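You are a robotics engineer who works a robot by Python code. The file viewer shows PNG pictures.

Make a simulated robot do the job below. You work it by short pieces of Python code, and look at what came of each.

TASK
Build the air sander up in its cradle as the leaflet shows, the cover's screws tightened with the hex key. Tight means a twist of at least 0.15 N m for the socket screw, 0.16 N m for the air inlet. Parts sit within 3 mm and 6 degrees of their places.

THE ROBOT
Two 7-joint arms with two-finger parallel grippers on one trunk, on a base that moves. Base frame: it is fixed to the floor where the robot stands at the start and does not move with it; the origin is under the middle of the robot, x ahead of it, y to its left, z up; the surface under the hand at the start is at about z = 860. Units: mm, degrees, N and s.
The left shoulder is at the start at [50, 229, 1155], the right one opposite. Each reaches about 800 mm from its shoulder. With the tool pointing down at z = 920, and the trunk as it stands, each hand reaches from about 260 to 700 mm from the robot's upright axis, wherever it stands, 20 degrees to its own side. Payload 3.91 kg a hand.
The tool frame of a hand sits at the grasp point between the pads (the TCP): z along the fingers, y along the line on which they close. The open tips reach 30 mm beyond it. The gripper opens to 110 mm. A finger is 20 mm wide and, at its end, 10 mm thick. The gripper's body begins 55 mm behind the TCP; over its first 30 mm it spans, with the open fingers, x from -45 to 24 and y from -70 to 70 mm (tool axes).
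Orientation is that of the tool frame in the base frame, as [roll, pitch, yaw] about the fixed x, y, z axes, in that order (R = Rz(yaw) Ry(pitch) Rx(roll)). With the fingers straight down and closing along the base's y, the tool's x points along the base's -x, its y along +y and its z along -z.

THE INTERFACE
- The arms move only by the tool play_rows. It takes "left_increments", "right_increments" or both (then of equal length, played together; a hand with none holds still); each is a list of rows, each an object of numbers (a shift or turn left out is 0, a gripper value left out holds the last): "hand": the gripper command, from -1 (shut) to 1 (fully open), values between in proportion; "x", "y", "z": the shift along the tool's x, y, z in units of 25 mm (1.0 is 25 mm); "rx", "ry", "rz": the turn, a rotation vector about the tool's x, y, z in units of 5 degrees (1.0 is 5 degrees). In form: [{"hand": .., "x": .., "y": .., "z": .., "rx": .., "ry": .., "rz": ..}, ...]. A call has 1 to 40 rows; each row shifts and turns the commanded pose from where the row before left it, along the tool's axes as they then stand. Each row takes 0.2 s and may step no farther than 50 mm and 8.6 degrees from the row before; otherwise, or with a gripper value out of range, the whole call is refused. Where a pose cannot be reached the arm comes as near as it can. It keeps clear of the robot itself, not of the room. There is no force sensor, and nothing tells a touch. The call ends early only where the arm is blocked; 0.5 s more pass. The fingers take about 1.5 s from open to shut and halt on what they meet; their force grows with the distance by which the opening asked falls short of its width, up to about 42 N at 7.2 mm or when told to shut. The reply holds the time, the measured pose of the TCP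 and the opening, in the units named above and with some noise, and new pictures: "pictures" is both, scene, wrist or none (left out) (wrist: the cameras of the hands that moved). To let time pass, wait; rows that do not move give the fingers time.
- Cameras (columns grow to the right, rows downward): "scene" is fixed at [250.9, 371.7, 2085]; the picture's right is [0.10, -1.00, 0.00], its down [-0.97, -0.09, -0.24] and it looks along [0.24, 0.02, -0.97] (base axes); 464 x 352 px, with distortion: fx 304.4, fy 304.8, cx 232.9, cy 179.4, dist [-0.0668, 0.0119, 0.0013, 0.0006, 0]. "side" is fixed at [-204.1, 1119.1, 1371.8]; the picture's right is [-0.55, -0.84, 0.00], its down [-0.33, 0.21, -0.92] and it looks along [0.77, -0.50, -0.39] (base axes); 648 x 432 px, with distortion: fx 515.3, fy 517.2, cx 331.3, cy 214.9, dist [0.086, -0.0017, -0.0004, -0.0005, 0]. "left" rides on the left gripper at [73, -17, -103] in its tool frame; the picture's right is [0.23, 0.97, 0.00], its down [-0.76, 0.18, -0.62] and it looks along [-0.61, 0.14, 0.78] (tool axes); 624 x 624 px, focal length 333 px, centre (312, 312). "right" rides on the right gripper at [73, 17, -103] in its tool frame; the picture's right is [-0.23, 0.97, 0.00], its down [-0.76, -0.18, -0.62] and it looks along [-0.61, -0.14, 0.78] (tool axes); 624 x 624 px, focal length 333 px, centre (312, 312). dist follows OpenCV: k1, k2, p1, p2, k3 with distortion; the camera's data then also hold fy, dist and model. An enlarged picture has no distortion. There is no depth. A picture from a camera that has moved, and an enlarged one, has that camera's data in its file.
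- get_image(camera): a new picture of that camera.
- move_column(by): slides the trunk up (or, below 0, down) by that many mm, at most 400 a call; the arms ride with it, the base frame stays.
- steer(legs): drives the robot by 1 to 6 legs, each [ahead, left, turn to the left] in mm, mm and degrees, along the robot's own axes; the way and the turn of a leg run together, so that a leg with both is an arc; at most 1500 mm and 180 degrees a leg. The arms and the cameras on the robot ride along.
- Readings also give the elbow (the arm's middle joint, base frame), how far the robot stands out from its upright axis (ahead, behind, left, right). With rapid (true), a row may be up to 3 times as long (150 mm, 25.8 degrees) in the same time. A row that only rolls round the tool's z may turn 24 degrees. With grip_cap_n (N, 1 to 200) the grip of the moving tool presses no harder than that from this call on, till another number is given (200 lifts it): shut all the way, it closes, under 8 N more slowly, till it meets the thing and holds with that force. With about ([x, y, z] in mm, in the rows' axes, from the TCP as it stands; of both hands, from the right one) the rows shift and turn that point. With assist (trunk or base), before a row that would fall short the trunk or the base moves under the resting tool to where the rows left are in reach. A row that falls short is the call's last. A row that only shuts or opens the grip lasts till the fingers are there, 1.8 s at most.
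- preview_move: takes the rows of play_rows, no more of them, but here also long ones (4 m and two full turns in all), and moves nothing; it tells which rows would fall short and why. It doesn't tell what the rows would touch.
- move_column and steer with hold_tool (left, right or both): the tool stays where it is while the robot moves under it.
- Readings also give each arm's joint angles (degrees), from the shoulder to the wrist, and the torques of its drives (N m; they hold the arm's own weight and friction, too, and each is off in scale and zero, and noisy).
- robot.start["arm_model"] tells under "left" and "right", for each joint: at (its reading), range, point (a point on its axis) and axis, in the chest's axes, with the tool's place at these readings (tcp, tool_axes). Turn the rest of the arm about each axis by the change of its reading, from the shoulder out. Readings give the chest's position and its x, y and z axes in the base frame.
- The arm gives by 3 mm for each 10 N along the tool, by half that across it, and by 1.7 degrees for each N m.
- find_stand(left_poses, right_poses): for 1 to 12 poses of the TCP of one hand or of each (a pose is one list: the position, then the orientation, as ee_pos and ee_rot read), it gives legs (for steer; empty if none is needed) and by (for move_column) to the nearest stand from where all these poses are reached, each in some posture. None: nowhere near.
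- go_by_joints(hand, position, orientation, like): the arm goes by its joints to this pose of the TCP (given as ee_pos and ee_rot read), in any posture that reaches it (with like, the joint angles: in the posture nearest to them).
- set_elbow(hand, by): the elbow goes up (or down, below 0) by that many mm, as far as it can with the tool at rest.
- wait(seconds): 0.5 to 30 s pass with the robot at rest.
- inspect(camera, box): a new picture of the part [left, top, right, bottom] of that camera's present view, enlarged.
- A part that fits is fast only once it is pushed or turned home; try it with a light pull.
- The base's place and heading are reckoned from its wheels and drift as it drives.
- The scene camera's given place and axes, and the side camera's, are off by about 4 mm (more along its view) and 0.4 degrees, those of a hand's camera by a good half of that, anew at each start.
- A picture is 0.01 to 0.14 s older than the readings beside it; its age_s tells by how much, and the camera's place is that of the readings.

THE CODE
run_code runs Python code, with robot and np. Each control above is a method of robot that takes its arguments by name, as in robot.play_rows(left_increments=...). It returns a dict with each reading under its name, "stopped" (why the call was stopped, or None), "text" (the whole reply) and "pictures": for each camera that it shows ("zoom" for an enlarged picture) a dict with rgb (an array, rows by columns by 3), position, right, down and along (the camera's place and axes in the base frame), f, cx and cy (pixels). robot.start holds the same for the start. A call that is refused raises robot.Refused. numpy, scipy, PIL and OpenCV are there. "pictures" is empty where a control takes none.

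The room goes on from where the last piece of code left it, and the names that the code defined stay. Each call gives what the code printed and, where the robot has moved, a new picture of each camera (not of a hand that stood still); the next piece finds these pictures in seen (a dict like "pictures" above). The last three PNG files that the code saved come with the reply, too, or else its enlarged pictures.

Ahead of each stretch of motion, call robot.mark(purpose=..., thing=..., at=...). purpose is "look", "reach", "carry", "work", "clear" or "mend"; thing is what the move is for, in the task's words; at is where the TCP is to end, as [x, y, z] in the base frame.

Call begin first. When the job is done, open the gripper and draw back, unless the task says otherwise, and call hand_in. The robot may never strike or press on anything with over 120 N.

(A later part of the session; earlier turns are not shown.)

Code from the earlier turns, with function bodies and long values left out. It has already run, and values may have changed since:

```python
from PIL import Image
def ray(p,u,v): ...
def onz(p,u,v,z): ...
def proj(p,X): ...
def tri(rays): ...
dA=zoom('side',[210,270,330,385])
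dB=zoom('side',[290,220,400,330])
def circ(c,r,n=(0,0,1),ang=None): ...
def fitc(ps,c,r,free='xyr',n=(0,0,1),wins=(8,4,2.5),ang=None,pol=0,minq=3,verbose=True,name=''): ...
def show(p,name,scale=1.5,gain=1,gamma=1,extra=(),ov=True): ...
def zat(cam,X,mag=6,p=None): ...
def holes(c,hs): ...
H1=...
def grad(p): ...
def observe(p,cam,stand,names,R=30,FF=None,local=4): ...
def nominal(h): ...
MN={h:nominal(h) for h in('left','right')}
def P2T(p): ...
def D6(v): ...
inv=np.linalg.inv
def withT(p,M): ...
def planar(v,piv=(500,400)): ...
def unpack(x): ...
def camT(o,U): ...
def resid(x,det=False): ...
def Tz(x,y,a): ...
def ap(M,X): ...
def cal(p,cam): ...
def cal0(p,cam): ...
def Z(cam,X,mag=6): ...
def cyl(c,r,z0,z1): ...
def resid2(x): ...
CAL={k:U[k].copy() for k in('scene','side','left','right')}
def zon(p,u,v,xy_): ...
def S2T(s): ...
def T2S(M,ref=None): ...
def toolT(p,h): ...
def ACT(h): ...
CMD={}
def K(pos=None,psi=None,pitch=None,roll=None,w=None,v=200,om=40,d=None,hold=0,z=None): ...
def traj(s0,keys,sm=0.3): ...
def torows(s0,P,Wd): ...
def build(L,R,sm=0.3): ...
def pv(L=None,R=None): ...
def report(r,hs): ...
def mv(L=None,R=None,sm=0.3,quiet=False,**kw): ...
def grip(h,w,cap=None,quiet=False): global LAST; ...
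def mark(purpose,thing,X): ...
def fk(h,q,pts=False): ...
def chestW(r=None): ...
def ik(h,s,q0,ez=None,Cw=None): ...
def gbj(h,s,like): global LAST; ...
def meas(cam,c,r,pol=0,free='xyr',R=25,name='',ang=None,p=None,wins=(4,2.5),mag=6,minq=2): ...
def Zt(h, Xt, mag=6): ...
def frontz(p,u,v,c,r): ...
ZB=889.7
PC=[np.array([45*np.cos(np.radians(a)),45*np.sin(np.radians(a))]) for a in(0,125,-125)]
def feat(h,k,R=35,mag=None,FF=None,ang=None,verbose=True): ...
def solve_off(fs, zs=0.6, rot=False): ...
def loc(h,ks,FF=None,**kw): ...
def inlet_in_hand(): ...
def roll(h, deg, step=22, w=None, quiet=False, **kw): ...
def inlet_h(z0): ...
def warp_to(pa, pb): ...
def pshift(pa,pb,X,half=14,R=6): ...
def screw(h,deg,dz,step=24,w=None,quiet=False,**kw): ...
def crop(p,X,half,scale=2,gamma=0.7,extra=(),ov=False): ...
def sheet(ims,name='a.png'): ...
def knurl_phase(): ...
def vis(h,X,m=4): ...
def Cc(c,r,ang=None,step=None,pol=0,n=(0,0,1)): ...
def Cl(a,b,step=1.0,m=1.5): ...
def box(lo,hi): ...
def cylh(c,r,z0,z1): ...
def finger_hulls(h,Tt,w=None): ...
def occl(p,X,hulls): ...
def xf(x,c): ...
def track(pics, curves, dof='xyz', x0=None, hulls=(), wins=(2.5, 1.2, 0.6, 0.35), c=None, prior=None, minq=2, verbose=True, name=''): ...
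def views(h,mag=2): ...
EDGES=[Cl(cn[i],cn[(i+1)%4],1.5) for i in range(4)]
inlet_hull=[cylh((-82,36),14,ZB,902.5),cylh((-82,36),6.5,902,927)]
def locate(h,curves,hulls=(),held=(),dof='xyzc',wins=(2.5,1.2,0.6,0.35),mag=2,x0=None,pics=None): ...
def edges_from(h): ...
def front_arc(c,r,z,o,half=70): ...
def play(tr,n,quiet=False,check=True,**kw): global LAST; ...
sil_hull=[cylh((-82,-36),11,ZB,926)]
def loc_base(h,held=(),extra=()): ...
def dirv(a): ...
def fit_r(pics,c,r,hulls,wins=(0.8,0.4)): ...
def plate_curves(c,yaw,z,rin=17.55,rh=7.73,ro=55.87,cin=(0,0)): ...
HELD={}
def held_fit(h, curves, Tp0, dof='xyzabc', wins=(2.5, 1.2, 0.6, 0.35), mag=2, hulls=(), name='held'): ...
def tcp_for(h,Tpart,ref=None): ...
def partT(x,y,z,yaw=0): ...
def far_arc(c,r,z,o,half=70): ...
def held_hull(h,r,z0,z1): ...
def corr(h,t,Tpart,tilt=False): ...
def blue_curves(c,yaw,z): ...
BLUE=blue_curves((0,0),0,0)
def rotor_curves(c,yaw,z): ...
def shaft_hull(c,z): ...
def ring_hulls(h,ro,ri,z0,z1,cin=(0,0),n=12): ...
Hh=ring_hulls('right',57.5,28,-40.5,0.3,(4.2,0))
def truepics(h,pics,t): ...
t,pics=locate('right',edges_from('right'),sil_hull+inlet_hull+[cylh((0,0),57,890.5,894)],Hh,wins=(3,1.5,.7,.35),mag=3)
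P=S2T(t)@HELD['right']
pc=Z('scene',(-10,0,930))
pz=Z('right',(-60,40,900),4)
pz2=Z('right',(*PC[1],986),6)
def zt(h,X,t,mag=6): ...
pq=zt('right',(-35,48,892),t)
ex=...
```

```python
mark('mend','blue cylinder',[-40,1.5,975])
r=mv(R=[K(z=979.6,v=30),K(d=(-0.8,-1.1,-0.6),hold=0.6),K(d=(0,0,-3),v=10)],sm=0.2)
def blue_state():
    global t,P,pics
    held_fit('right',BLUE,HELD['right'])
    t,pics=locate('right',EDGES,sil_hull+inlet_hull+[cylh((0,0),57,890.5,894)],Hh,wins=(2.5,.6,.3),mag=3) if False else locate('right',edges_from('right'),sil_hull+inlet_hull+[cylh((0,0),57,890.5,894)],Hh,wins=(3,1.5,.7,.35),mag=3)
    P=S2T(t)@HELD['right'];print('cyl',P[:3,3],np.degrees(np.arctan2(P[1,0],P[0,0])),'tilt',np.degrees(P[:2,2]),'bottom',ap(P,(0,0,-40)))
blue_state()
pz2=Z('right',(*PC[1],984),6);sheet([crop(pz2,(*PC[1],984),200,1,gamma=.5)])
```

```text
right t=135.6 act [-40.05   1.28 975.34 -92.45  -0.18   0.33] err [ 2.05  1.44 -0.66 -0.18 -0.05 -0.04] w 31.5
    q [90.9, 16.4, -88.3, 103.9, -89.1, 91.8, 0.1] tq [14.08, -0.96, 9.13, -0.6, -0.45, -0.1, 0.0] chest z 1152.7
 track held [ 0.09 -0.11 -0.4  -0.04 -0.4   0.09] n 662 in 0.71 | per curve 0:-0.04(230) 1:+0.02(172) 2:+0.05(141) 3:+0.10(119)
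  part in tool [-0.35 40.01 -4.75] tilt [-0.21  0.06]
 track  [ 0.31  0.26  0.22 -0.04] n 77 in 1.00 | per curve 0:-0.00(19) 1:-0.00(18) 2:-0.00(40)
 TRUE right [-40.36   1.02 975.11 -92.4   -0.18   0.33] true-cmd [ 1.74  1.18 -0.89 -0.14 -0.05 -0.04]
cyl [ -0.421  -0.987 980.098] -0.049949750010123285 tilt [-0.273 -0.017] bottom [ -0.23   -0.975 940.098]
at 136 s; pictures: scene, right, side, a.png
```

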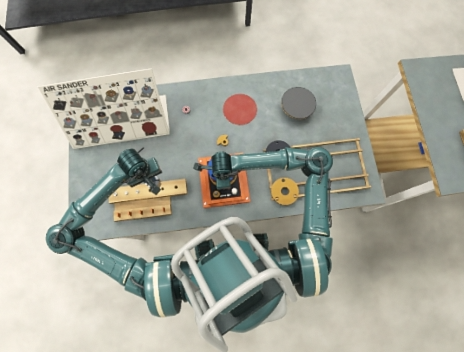

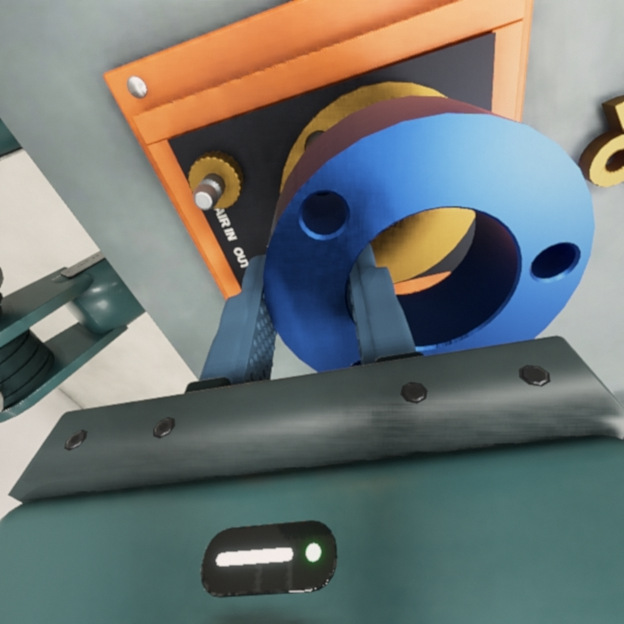

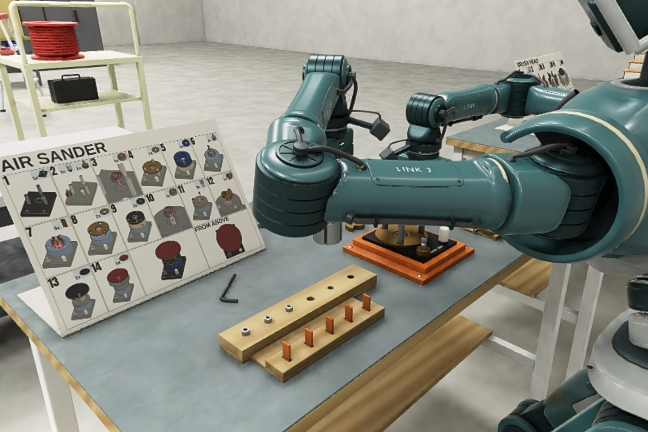

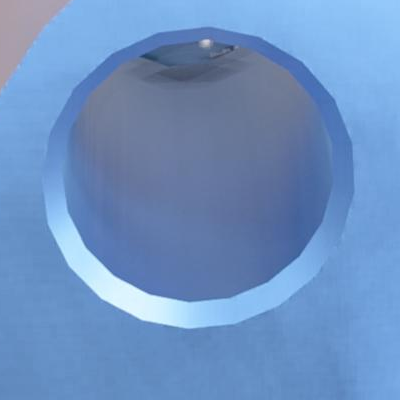

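```python
mark('carry','blue cylinder',[-40,1.5,929])
r=mv(R=[K(d=(0.1,0.2,-38),v=45),K(d=(0,0,-12),v=20)])
blue_state()
sheet([Image.new('RGB',(8,8))])
```

```text
right t=137.6 act [-38.52   1.41 930.47 -92.56  -0.18   0.22] err [ 3.47  1.37  4.47 -0.3  -0.04 -0.15] w 31.5
    q [86.6, 16.1, -92.0, 103.2, -94.1, 88.0, 0.0] tq [12.05, -1.0, 6.78, -0.66, -1.06, -0.52, -0.11] chest z 1153.3
 track held [ 0.01 -0.01 -0.11 -0.17 -0.1   0.06] n 638 in 0.72 | per curve 0:-0.04(216) 1:+0.04(221) 2:-0.00(106) 3:-0.00(95)
  part in tool [-0.36 40.02 -4.64] tilt [-0.04 -0.05]
 track  [ 1.33 -0.19  0.62  0.01] n 56 in 1.00 | per curve 0:+0.00(3) 1:-0.00(19) 2:-0.00(34)
 TRUE right [-39.85   1.6  929.84 -92.57  -0.18   0.22] true-cmd [ 2.14  1.56  3.84 -0.31 -0.04 -0.15]
cyl [  0.095  -0.538 934.644] -0.16336907672032666 tilt [-0.264  0.153] bottom [  0.28   -0.644 894.645]
at 138 s; pictures: scene, right, side, a.png
```

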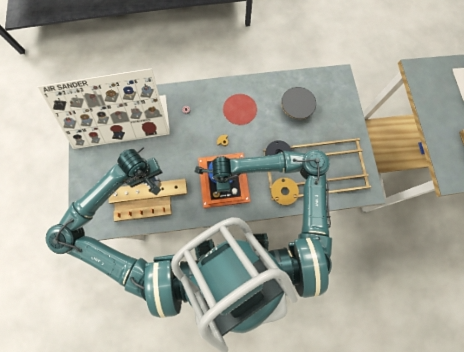

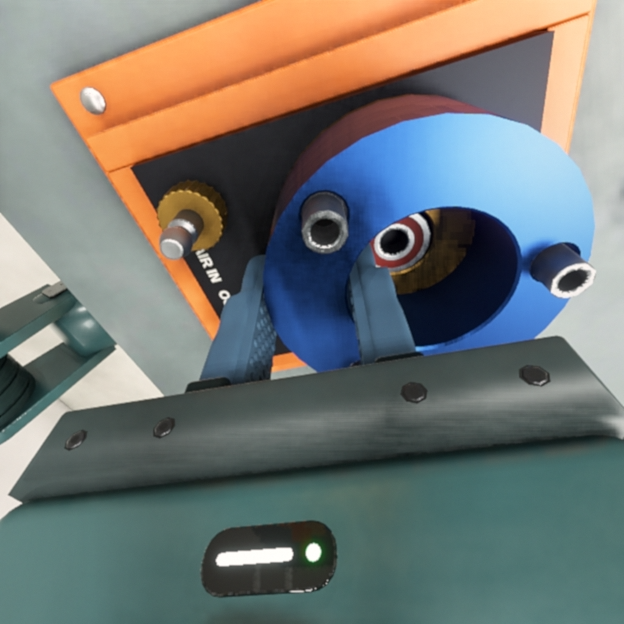

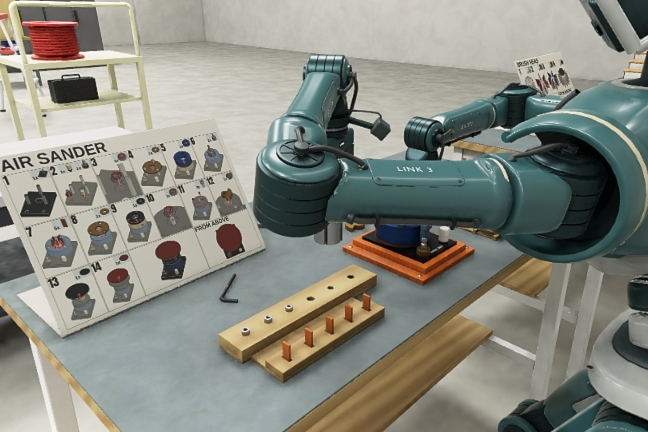

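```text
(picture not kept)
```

```python
pq=zt('right',(0,0,893),t,4.5);HW=[ap(S2T(t),k) for k in Hh]+finger_hulls('right',S2T(t))
xs=track([pq],[Cc((0,0,893.0),13.45)],'xy',hulls=HW,wins=(2,1,.5),name='seal')
track([pq],[Cc((0,0,893.9),17.55)],'xy',hulls=HW,wins=(1,.5),name='plate hole')
pics=views('right',3)
t,pics=locate('right',EDGES[1:],sil_hull+inlet_hull+[cylh((0,0),57,890.5,934)],Hh,wins=(.5,.3),x0=np.r_[(ACT('right')-t)[:3],0,0,0],pics=pics)
P=S2T(t)@HELD['right'];print('cyl',P[:3,3])
pq=zt('right',(0,0,893),t,4.5);xs=track([pq],[Cc((0,0,893.0),13.45)],'xy',hulls=HW,wins=(2,1,.5),name='seal')
# rotor in the left hand
ROT=rotor_curves((0,0),0,0)
Tr0=inv(S2T([-30,195,965.4,19.86,0,0]))@partT(-30,195,921.4)
Tr,pr_=held_fit('left',ROT+[Cc((0,0,46.8),4.3)],Tr0,dof='xyzabc',mag=3,hulls=[cylh((0,0),6.5,0,44)])
pl=withT(Zt('left',(0,0,60),4),inv(Tr)@MN['left']@D6(CAL['left']))
sheet([crop(pq,(0,0,893),250,1,ov=True),crop(pl,(0,0,-20),250,1,extra=cyl((0,0),24.58,0,-40)),crop(Z('side',(-30,256,985)),(-30,256,985),250,2.5)])
```

```text
track seal [-0.76 -1.64] n 45 in 1.00 | per curve 0:-0.00(45)
 track plate hole [-0.45  0.28] n 49 in 0.73 | per curve 0:-0.01(49)
 track  [ 1.28 -0.3   0.56 -0.12] n 147 in 0.99 | per curve 0:+0.01(18) 1:-0.00(95) 2:+0.00(34)
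 TRUE right [-39.8    1.71 929.9  -92.44  -0.18   0.22] true-cmd [ 2.2   1.67  3.9  -0.18 -0.04 -0.15]
cyl [  0.153  -0.34  934.704]
 track seal [-0.68 -1.49] n 45 in 1.00 | per curve 0:-0.01(45)
 track held [ 0.07 -0.18  1.32 -0.56  0.85  0.03] n 164 in 0.99 | per curve 0:-0.05(5) 3:+0.02(27) 4:+0.12(3) 5:+0.02(16) 6:-0.00(26) 7:-0.01(21) 8:-0.01(20) 9:-0.09(12) 10:+0.02(17) 11:-0.03(9) 15:+0.01(8)
  part in tool [-0.01 -0.19 42.68] tilt [-0.99  0.24]
at 138 s; pictures: a.png
```

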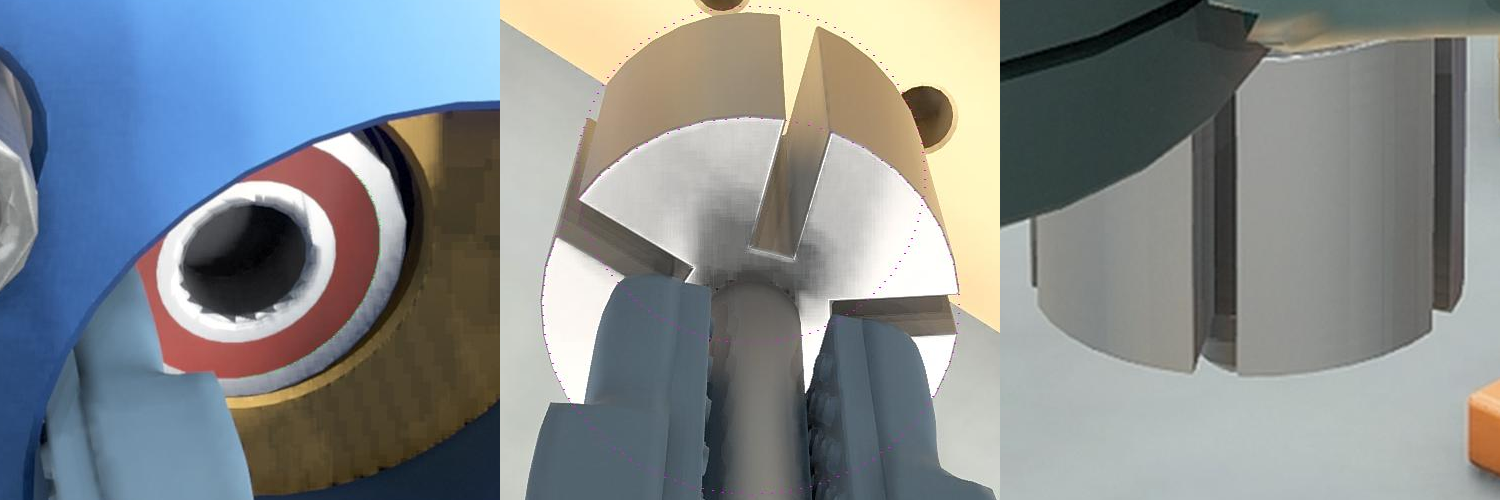

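```python
Tr,pr_=held_fit('left',ROT,Tr0,dof='xyzc',mag=3,hulls=[cylh((0,0),6.5,0,48)])
pl=withT(Zt('left',(0,0,60),4),inv(Tr)@MN['left']@D6(CAL['left']));o=pl['position']
x=track([pl],[front_arc((0,0),24.58,-39,o,55)],'z',wins=(2.5,1,.5),name='bottom')
pl2=withT(Zt('left',(0,0,-3),6),inv(Tr)@MN['left']@D6(CAL['left']))
c,r_,_=fitc(pl2,(0,0,46.8),4.3,wins=(30,10,4),pol=-1,name='shaft top')
ps=Z('side',(-30,256,985));ts=ACT('left');Pw=S2T(ts)@Tr
x=track([ps],[front_arc(Pw[:2,3],24.58,Pw[2,3]-39,ps['position'],60),Cl(ap(Pw,(24.58*np.cos(np.radians(33)),24.58*np.sin(np.radians(33)),-38)),ap(Pw,(24.58*np.cos(np.radians(33)),24.58*np.sin(np.radians(33)),-30)))][:1],'xz',wins=(3,1.5,.6),name='side bottom')
sheet([crop(pl,(0,0,-20),250,1,extra=cyl((0,0),24.58,0,-39)),crop(pl2,(0,0,46.8),250,1,ov=True)])
```

```text
track held [ 0.18 -0.07  1.18  0.1 ] n 156 in 0.99 | per curve 0:-0.10(5) 3:+0.01(27) 4:+0.06(3) 5:-0.01(15) 6:-0.00(26) 7:+0.01(21) 8:-0.01(21) 9:-0.01(12) 10:+0.01(17) 11:-0.03(9)
  part in tool [-0.15 -0.13 42.82] tilt [0. 0.]
 track bottom [-0.77] n 19 in 0.95 | per curve 0:+0.01(19)
shaft top c [ 0.88  0.24 46.8 ] dia 8.42 n 111 med 0.68 in 0.58
 track side bottom [ 0.06 -0.96] n 22 in 1.00 | per curve 0:+0.00(22)
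at 138 s; pictures: a.png
```

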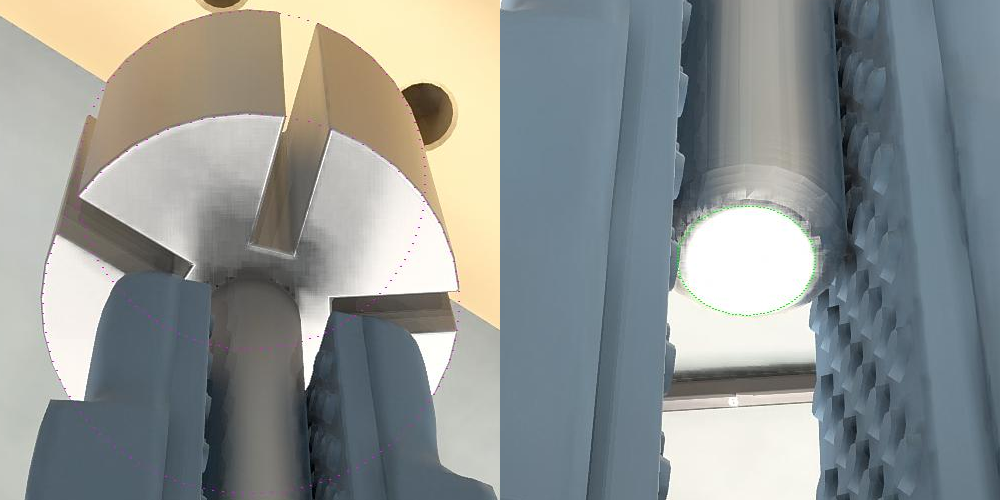

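```python
mark('clear','blue cylinder',[-40,1.5,1000])
mv(R=[K(d=(0,0,3.5),v=20),K(w=47,hold=0.6)],sm=0.01,quiet=True)
CMD['right'][:3]+=[1.5,0.8,0]
c2=np.array([-100,-239.9]);g2=c2+[0,-30]
mark('carry','rotor',[2,0,1020])
r=mv(L=[K(hold=1.3),K((0,30,1055),v=170),K((2,0,1045),v=60),K(z=1020.5,v=40)],
     R=[K(z=1000,v=120),K((-70,-160,1000),psi=-90,pitch=0,roll=0,w=110),K((*g2,950),v=150),K(z=915,v=50)])
ZC=934.6
CYLW=blue_curves((0,0),0,ZC)
post_top_h=[cylh(c,7.2,ZC,946.5) for c in PC]
t,pics=locate('left',CYLW,post_top_h,[ap(Tr,cylh((0,0),25.5,-41,0))],wins=(3,1.5,.7,.35))
P=S2T(t)@Tr;print('rotor',P[:3,3],np.degrees(np.arctan2(P[1,0],P[0,0])),'bottom',ap(P,(0,0,-40)))
ps=Z('side',(0,0,945));sheet([crop(ps,(0,0,945),(330,250),1.8),crop(zt('left',(0,0,935),t,3),(0,0,935),250,0.9)])
```

```text
left t=143.9 act [   2.02    2.91 1019.68   19.74    0.08   -0.06] err [ 0.02  2.91 -0.82 -0.26  0.08 -0.06] w 11.6
    q [96.6, 15.3, -87.3, 93.7, -83.4, 93.9, -81.5] tq [15.45, 1.02, 8.21, -0.7, 0.0, -0.05, -0.07] chest z 1153.6
right t=143.9 act [ -98.78 -270.62  915.2   -90.14   -0.19    0.14] err [ 1.22 -0.72  0.2  -0.14 -0.19  0.14] w 110.0
    q [80.7, 72.6, -90.2, 132.4, -98.4, 85.3, -29.5] tq [7.36, 0.46, 5.64, 0.44, 0.03, -0.01, -0.01] chest z 1153.6
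 track  [ 0.    0.8  -0.85 -0.37] n 589 in 0.62 | per curve 0:-0.01(322) 1:+0.21(132) 3:+0.03(80) 4:+0.06(55)
 TRUE left [   2.02    2.1  1020.53   20.11    0.08   -0.06] true-cmd [ 0.02  2.1   0.03  0.11  0.08 -0.06]
rotor [  2.165   1.969 977.714] 0.3422733791139691 bottom [  2.129   1.909 937.714]
at 144 s; pictures: scene, right, left, side, a.png
```

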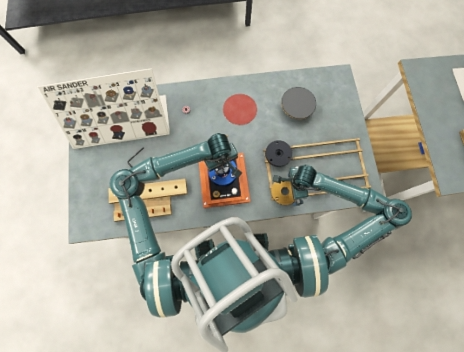

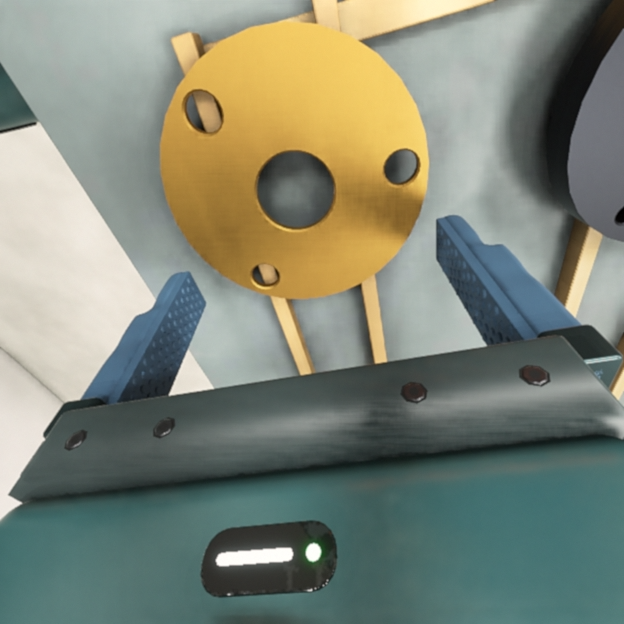

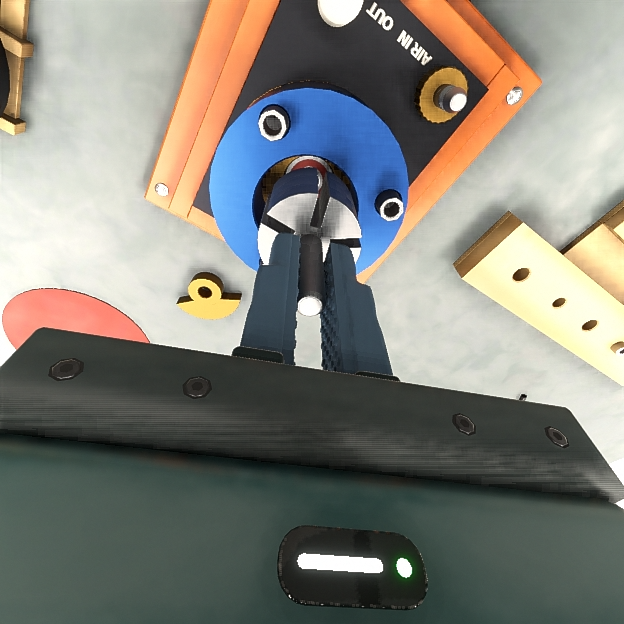

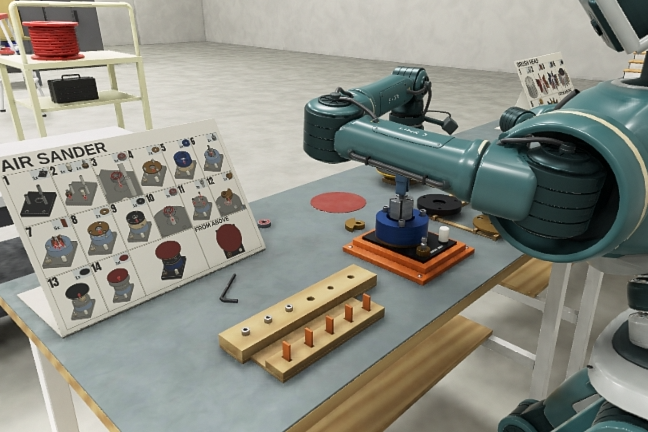

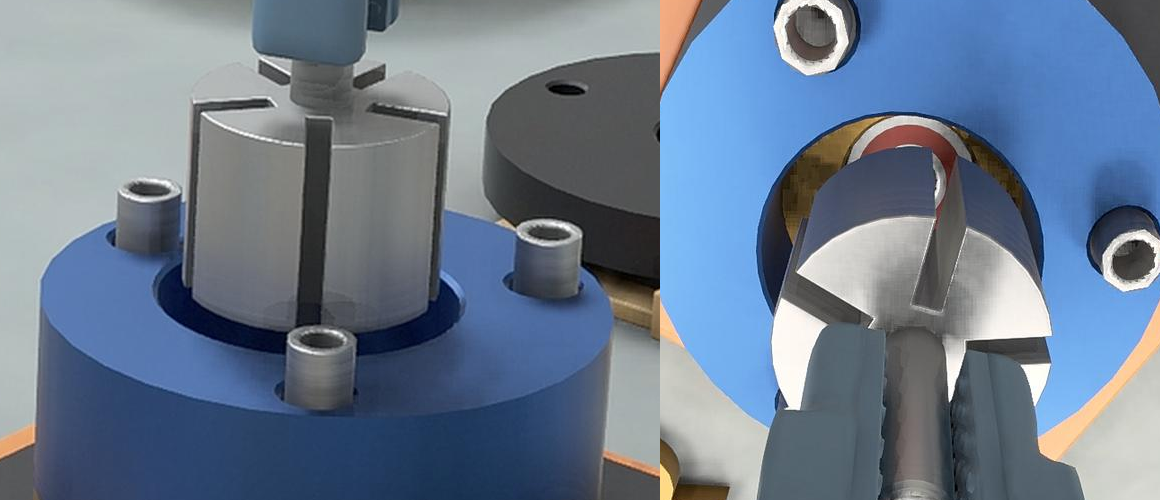

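```python
pq=zt('left',(-8,0,893),t,6);HW=[ap(S2T(t)@Tr,cylh((0,0),25.2,-40.3,0))]
xs=track([pq],[Cc((0,0,893.2),13.45,ang=np.arange(140,250,2.))],'xy',hulls=HW,wins=(1.5,.8,.4),name='seal')
tp=truepics('left',pics,t)
track(tp,[CYLW[1]],'xy',hulls=HW+finger_hulls('left',S2T(t)),wins=(1,.5),name='bore')
def base_rel(h,t,pics,hulls):
    tp=truepics(h,pics,t);return track(tp,edges_from(h),'xyzc',hulls=hulls+finger_hulls(h,S2T(t)),wins=(1.5,.7,.35),c=(0,0,ZB),name='base')
base_rel('left',t,pics,HW+[cylh((0,0),57,ZB,ZC)]+inlet_hull+sil_hull)
r=mv(L=[K(d=(-0.9,-1.3,-6),v=25),K(d=(0,0,-24),v=40)])
t,pics=locate('left',CYLW,post_top_h,[ap(Tr,cylh((0,0),25.5,-41,0))],wins=(3,1.5,.7,.35))
Tr,pr_=held_fit('left',ROT,Tr,dof='xyzc',mag=3,hulls=[cylh((0,0),6.5,0,48)])
P=S2T(t)@Tr;print('rotor',P[:3,3],np.degrees(np.arctan2(P[1,0],P[0,0])),'bottom',ap(P,(0,0,-40)))
ps=Z('side',(0,0,945));xc=track([ps],[CYLW[0]],'xyz',wins=(2,1,.5),hulls=post_top_h+[cylh((0,0),26,930,950)],name='side cyl')
xr=track([ps],rotor_curves((0,0),0,P[2,3]),'xyz',wins=(2,1,.5),hulls=finger_hulls('left',S2T(t))+[cylh((0,0),7,P[2,3],990)],name='side rotor')
sheet([crop(ps,(0,0,945),(330,200),1.8,ov=True)])
```

```text
track seal [-0.87 -0.85] n 47 in 1.00 | per curve 0:-0.00(47)
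 track bore [-0.53 -0.11] n 251 in 0.54 | per curve 0:+0.09(251)
 track base [-0.48 -0.84  0.72 -0.13] n 244 in 0.75 | per curve 0:+0.07(98) 1:-0.04(22) 2:+0.01(79) 3:-0.04(45)
left t=145.6 act [  2.85  -0.34 988.52  19.75  -0.03  -0.06] err [ 1.75  0.96 -1.98 -0.25 -0.03 -0.06] w 11.6
    q [93.8, 15.1, -89.5, 94.3, -86.3, 91.2, -81.0] tq [15.53, 0.19, 8.27, -0.28, 0.09, -0.02, -0.05] chest z 1153.6
 track  [ 1.57  0.22 -0.79 -0.51] n 495 in 0.65 | per curve 0:-0.00(327) 1:+0.20(88) 3:+0.00(48) 4:+0.04(32)
 TRUE left [  1.28  -0.58 989.32  20.26  -0.03  -0.06] true-cmd [ 0.18  0.72 -1.18  0.26 -0.03 -0.06]
 track held [-0.07 -0.07  0.25 -0.06] n 156 in 0.99 | per curve 0:-0.03(5) 3:-0.02(27) 4:-0.00(3) 5:-0.02(15) 6:+0.01(26) 7:+0.00(21) 8:+0.02(21) 9:+0.03(12) 10:+0.00(17) 11:-0.04(9)
  part in tool [-0.06 -0.17 42.57] tilt [0. 0.]
rotor [  1.434  -0.747 946.744] 0.43510639451179883 bottom [  1.468  -0.776 906.744]
 track side cyl [ 0.51  0.05 -0.31] n 173 in 0.87 | per curve 0:+0.00(173)
 track side rotor [-5.52 10.65  4.07] n 237 in 0.46 | per curve 0:+0.07(22) 1:-0.04(17) 2:+0.17(17) 3:+0.06(22) 4:-0.23(17) 5:+0.23(16) 6:+0.04(22) 7:-0.25(17) 8:+0.05(17) 9:+0.21(1) 10:-0.21(16) 11:-0.06(6) 12:-0.06(22) 13:-0.15(8) 14:+0.22(17)
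at 146 s; pictures: scene, left, side, a.png
```

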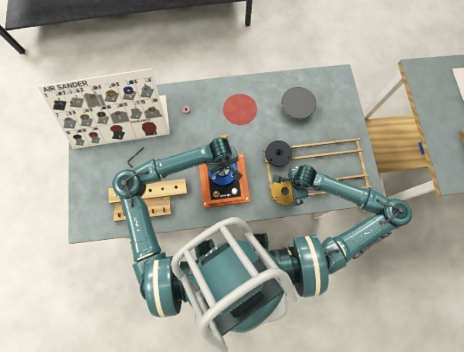

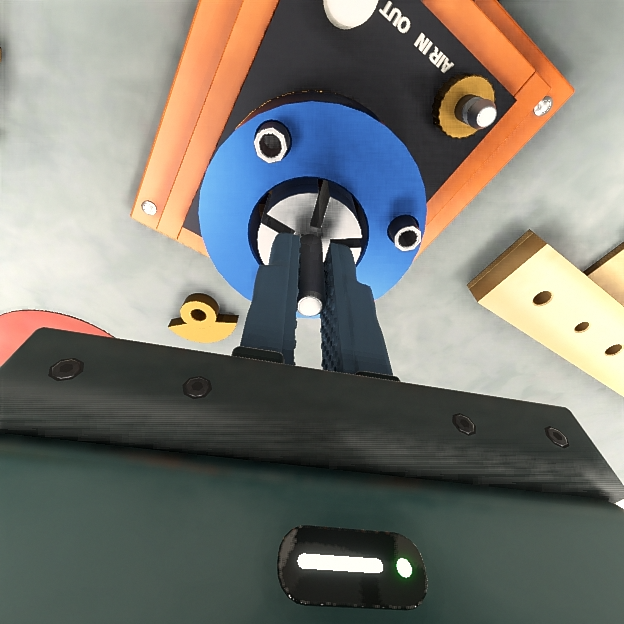

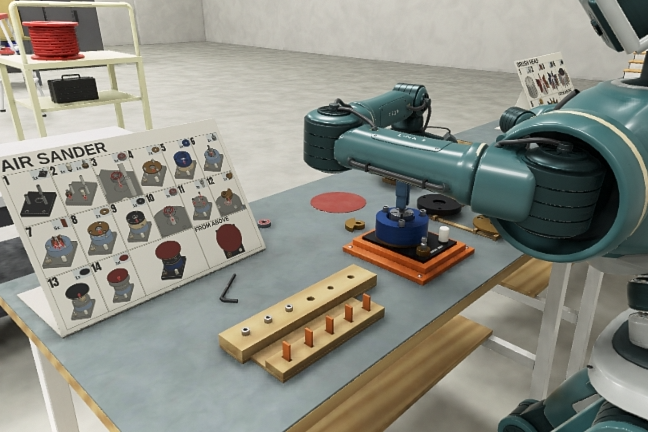

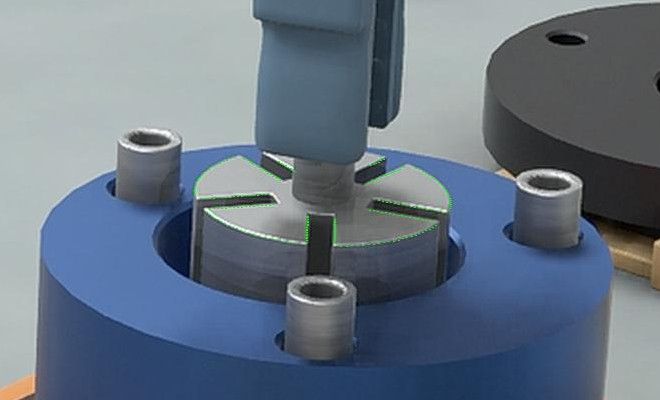

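```python
r=mv(L=[K(d=(-1.9,0,-3),v=10),K(d=(0,0,-11),v=15)])
t,pics=locate('left',CYLW[:1]+CYLW[2:],post_top_h,[ap(Tr,cylh((0,0),25.5,-41,0))],wins=(3,1.5,.7,.35))
Tr,pr_=held_fit('left',ROT,Tr,dof='xyzc',mag=3,hulls=[cylh((0,0),6.5,0,48)])
P=S2T(t)@Tr;print('rotor',P[:3,3],np.degrees(np.arctan2(P[1,0],P[0,0])))
ps=Z('side',(0,0,945));sheet([crop(ps,(0,0,940),(330,200),1.8)])
```

```text
left t=147.2 act [ -1.     0.64 976.28  19.78   0.    -0.06] err [-0.2   1.94 -0.22 -0.22  0.   -0.06] w 11.6
    q [92.7, 15.3, -90.3, 95.2, -87.5, 90.1, -80.4] tq [14.03, -0.5, 7.31, -0.51, 0.16, 0.07, -0.13] chest z 1153.7
 track  [ 0.23  1.03 -1.17 -0.38] n 495 in 0.79 | per curve 0:+0.01(351) 2:+0.05(80) 3:+0.03(64)
 TRUE left [ -1.22  -0.39 977.45  20.16   0.    -0.06] true-cmd [-0.42  0.91  0.95  0.16  0.   -0.06]
 track held [ 0.02  0.01 -0.05 -0.  ] n 156 in 1.00 | per curve 0:-0.03(5) 3:-0.01(27) 4:+0.01(3) 5:-0.03(15) 6:+0.00(26) 7:+0.01(21) 8:+0.02(21) 9:+0.01(12) 10:+0.00(17) 11:-0.04(9)
  part in tool [-0.09 -0.17 42.62] tilt [0. 0.]
rotor [ -1.068  -0.558 934.828] 0.3358466605362934
at 147 s; pictures: scene, left, side, a.png
```

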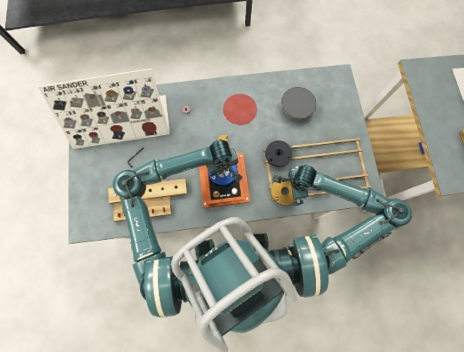

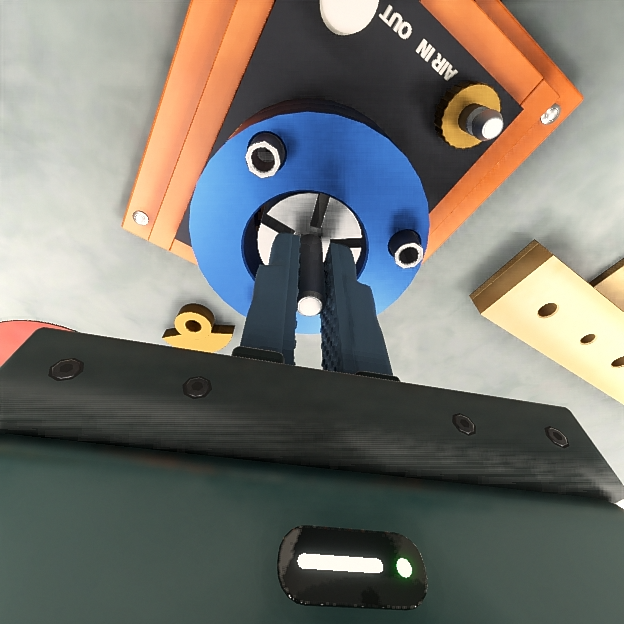

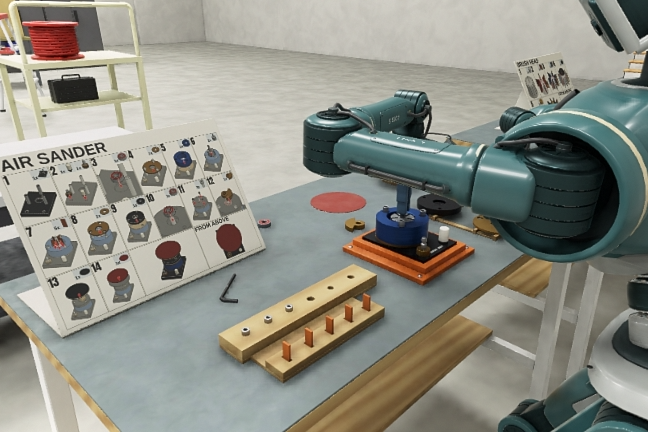

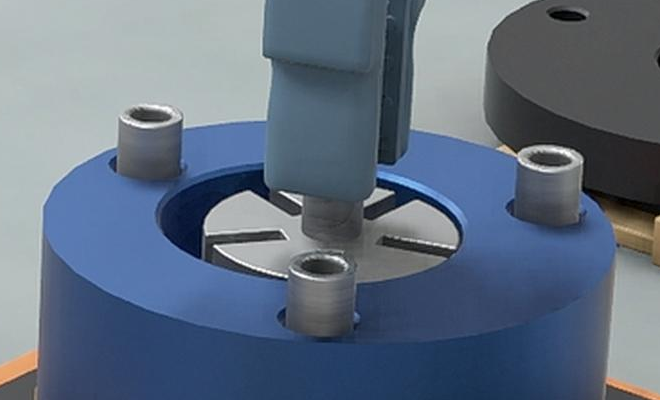

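```python
mark('work','rotor',[0,0,977])
r=mv(L=[K(d=(0.9,0.5,1.0),hold=0.4),K(d=(0,0,-5),v=15)],sm=0.2)
t,pics=locate('left',CYLW[:1]+CYLW[2:],post_top_h,[ap(Tr,cylh((0,0),25.5,-41,0))],wins=(3,1.5,.7,.35))
Tr,pr_=held_fit('left',ROT,Tr,dof='xyzc',mag=3,hulls=[cylh((0,0),6.5,0,48)])
P=S2T(t)@Tr;print('rotor',P[:3,3],np.degrees(np.arctan2(P[1,0],P[0,0])))
# vanes: top corners from the first left-camera view and the side camera
la=cal(H1['left'][2],'left');lb2=cal(H1['left'][3],'left')
pv_=Z('side',(-115,340,895),4.5)
def vtop(c,z,hl=7.5,ht=2):
    q=[(c[0]-hl,c[1]-ht,z),(c[0]+hl,c[1]-ht,z),(c[0]+hl,c[1]+ht,z),(c[0]-hl,c[1]+ht,z)];return [Cl(q[i],q[(i+1)%4],0.4,0.6) for i in range(4)]
for w,p,uv in((250,la,(127,285)),(295,la,(526,380)),(340,lb2,(54,381)),(385,lb2,(423,467)),(430,lb2,(779,552))):
    print(w,onz(p,uv[0]/1.5,uv[1]/1.5,901.5))
print(tri([ray(la,127/1.5,285/1.5),ray(cal(dB,'side'),655/1.6,476/1.6)]),tri([ray(lb2,779/1.5,552/1.5),ray(cal(dA,'side'),618/1.6,444/1.6)]))
X=[onz(la,u/1.5,v/1.5,901.5) for u,v in((519,317),(553,320),(532,444),(498,440))];print(np.array(X))
show(pv_,'a.png',1.5)
```

```text
left t=148.3 act [ -0.86   0.8  976.27  19.77   0.03   0.02] err [-0.96  1.6   3.77 -0.23  0.03  0.02] w 11.6
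    q [92.6, 15.3, -90.3, 95.0, -87.5, 90.2, -80.6] tq [11.51, -0.22, 4.76, -0.79, 0.01, -0.13, -0.13] chest z 1153.8
 track  [ 0.17  1.   -1.12 -0.36] n 491 in 0.83 | per curve 0:+0.00(346) 2:+0.05(79) 3:+0.04(66)
 TRUE left [ -1.02  -0.2  977.39  20.13   0.03   0.02] true-cmd [-1.12  0.6   4.89  0.13  0.03  0.02]
 track held [-0.01 -0.    0.03 -0.  ] n 156 in 1.00 | per curve 0:-0.03(5) 3:-0.01(27) 4:+0.00(3) 5:-0.03(15) 6:+0.00(26) 7:+0.01(21) 8:+0.02(21) 9:+0.02(12) 10:+0.00(17) 11:-0.03(9)
  part in tool [-0.08 -0.17 42.6 ] tilt [0. 0.]
rotor [ -0.917  -0.322 934.793] 0.3010442694209321
250 [-114.967  249.705  901.5  ]
295 [-114.896  294.767  901.5  ]
340 [-114.847  339.716  901.5  ]
385 [-114.987  384.621  901.5  ]
430 [-114.894  429.648  901.5  ]
(array([-114.927,  250.099,  902.672]), [np.float64(0.46804963346616885), np.float64(0.4680496334661859)]) (array([-114.793,  429.629,  902.011]), [np.float64(0.28700905674294735), np.float64(0.2870090567430053)])
[[-121.509  292.788  901.5  ]
 [-122.057  296.557  901.5  ]
 [-107.974  296.706  901.5  ]
 [-107.534  292.821  901.5  ]]
at 148 s; pictures: scene, side, a.png
```

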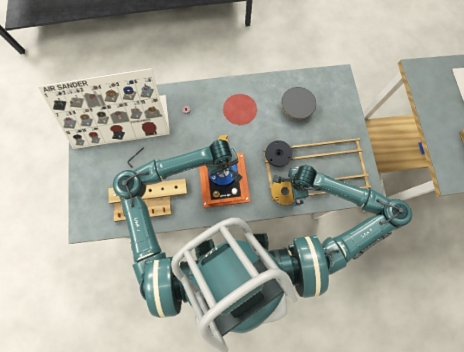

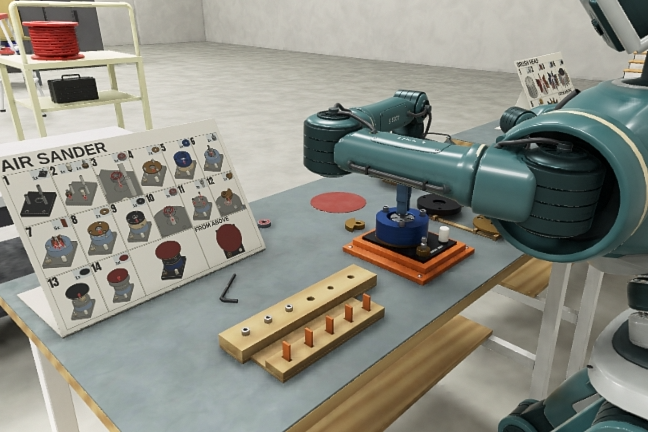

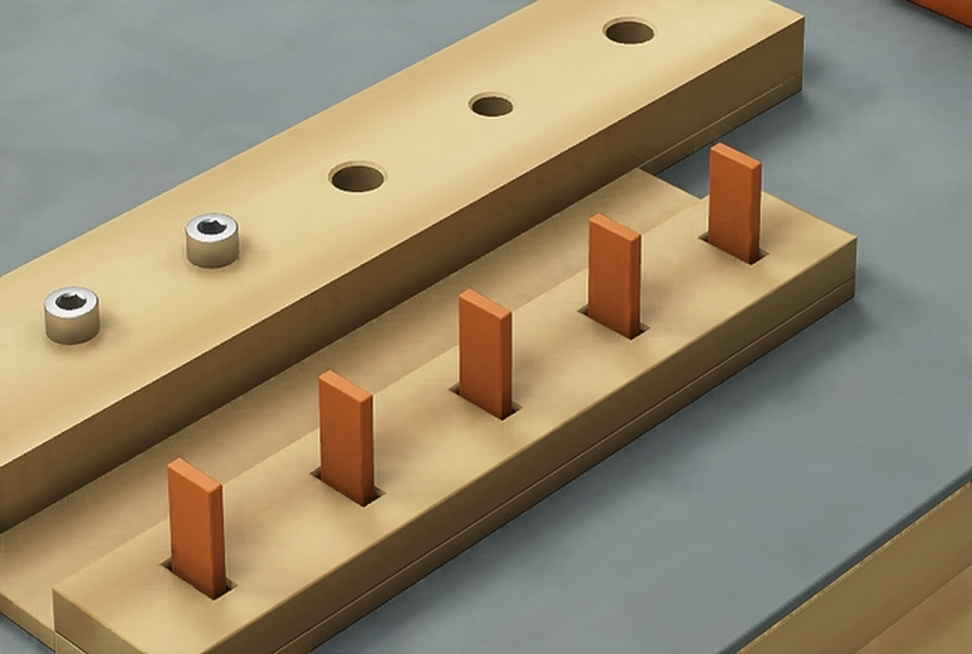

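```python
mark('clear','rotor',[0,0,1025])
mv(L=[K(d=(0,0,4),v=20),K(w=22,hold=0.4)],sm=0.01,quiet=True)
ZV=902.0
def vane_model(c,z,yaw=0,hl=7.0,ht=1.95):
    e=dirv(yaw);n=dirv(yaw+90);c=np.array(c[:2],float)
    q=[(*(c+a*hl*e+b*ht*n),z) for a,b in((-1,-1),(1,-1),(1,1),(-1,1))];return [Cl(q[i],q[(i+1)%4],0.3,0.6) for i in range(4)]
def coarse(p,curves,R=40):
    gx,gy=grad(p);H,W=gx.shape[:2];S=np.zeros((2*R+1,2*R+1));dy,dx=np.mgrid[-R:R+1,-R:R+1]
    X=np.concatenate([k[0][::3] for k in curves]);Tn=np.concatenate([k[1][::3] for k in curves]);P=proj(p,X);t_=proj(p,X+.01*Tn)-P;N=np.stack([t_[:,1],-t_[:,0]],1);N/=np.linalg.norm(N,axis=1)[:,None]
    for (x,y),(nx,ny) in zip(P,N):
        xi=np.clip(int(x)+dx,0,W-1);yi=np.clip(int(y)+dy,0,H-1);S+=np.sqrt(np.linalg.norm(gx[yi,xi]*nx+gy[yi,xi]*ny,axis=-1))
    j=np.unravel_index(S.argmax(),S.shape);c=X.mean(0);return np.r_[onz(p,*(proj(p,c)+[dx[j],dy[j]]),c[2])-c,0,0,0]
def vane_reach(w,psi,pre):
    g=np.array([-115,w])-2.5*dirv(psi);mark('reach','vane',[*g,924])
    mv(L=pre+[K((*g,965),psi=psi,w=20,v=190),K(z=924,v=55)])
    s=CMD['left'].copy();p=zt('left',(-115,w,ZV),s,6);m=vane_model((-115,w),ZV)
    x=track([p],m,'xy',x0=coarse(p,m,55),wins=(0.6,0.3),name='vane');return x,p
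x,p=vane_reach(250,0,[K(z=1022,v=120),K((-80,150,1020),psi=8)])
sheet([crop(p,(-115,250,ZV),250,1,ov=True)])
```

```text
left t=152.7 act [-116.05  251.96  923.74   -0.17   -0.33   -0.3 ] err [ 1.45  1.96 -0.26 -0.17 -0.33 -0.3 ] w 19.5
    q [84.3, 71.2, -92.3, 136.3, -97.0, 85.6, -114.9] tq [7.6, 1.04, 4.74, 0.75, 0.02, -0.07, -0.07] chest z 1152.1
 track vane [-0.47 -1.59] n 100 in 0.72 | per curve 0:-0.12(41) 1:-0.01(9) 2:-0.02(43) 3:-0.15(7)
at 153 s; pictures: scene, left, side, a.png
```

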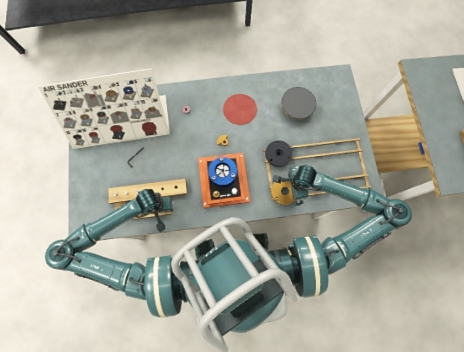

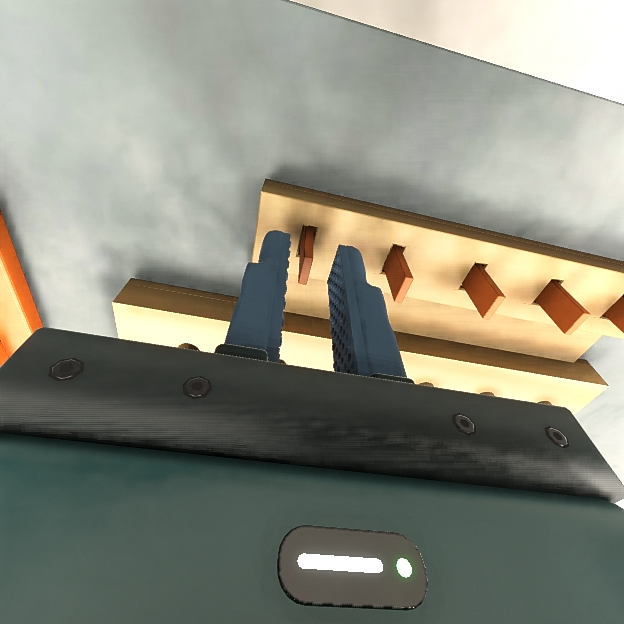

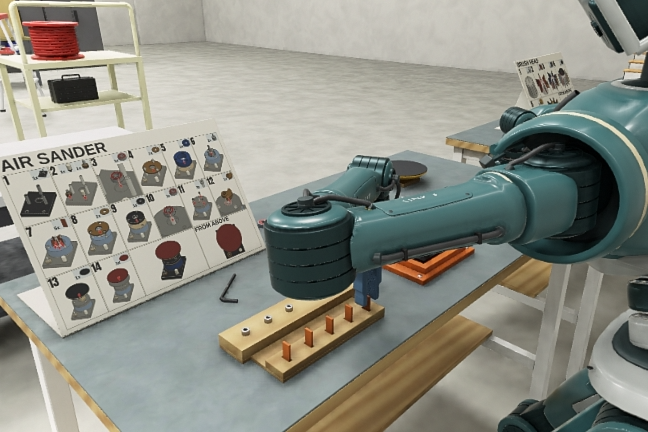

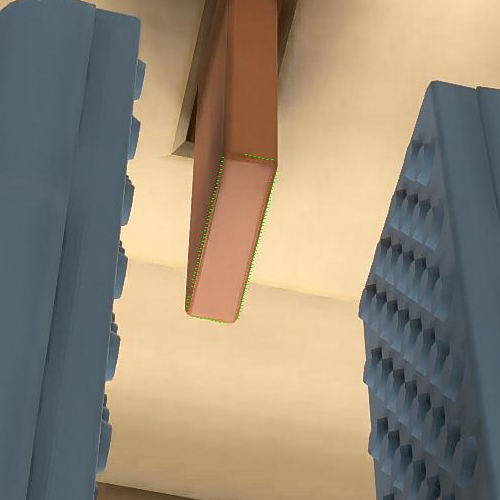

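```python
pc=Z('scene',(0,0,935));xr=track([pc],rotor_curves((0,0),0,934.2),'xyc',wins=(1.5,.9),hulls=[cylh((0,0),7,934,984)],c=(0,0,934),name='scene rotor')
track([pc],CYLW[:1],'xy',wins=(1.5,.9),name='scene cyl')
def vane_take(x,theta,via):
    mv(L=[K(d=x[:3],hold=0.2),K(w=0,hold=0.6)],sm=0.01,grip_cap_n=20,quiet=True)
    psi=theta+180;g=xr[:2]+(17+2.5)*dirv(theta);zh=934.3+62+4
    mark('carry','vane',[*g,965])
    mv(L=[K(d=(0,0,18),v=50)]+via+[K((*g,zh+12),psi=psi,v=100),K(z=zh,v=25)])
vane_take(x,-162,[K((-105,220,1005),psi=4,v=170),K((-45,20,1020),psi=16,v=180)])
ps=Z('side',(-17,-5,950));pt=Zt('left',(-2.5,0,50),5)
sheet([crop(ps,(-17,-5,955),(300,300),3),crop(pt,(-2.5,0,50),300,1)])
```

```text
track scene rotor [-0.91  0.54  0.15] n 257 in 0.28 | per curve 0:+0.17(22) 1:-0.21(17) 2:+0.17(17) 3:+0.09(22) 4:-0.13(17) 5:+0.10(17) 6:+0.33(22) 7:-0.20(17) 8:+0.09(17) 9:+0.33(22) 10:-0.06(17) 11:+0.14(17) 12:+0.18(22) 13:-0.03(8) 14:+0.25(3)
 track scene cyl [-0.35  0.51] n 233 in 0.63 | per curve 0:-0.01(233)
left t=158.2 act [ -20.45   -5.31 1002.33   17.64   -0.09    0.06] err [-1.    0.18  2.03 -0.36 -0.09  0.06] w 3.2
    q [94.5, 15.0, -88.1, 98.4, -85.3, 92.4, -78.9] tq [12.79, 0.7, 6.54, -0.43, 0.02, -0.02, -0.08] chest z 1155.1
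at 158 s; pictures: scene, left, side, a.png
```

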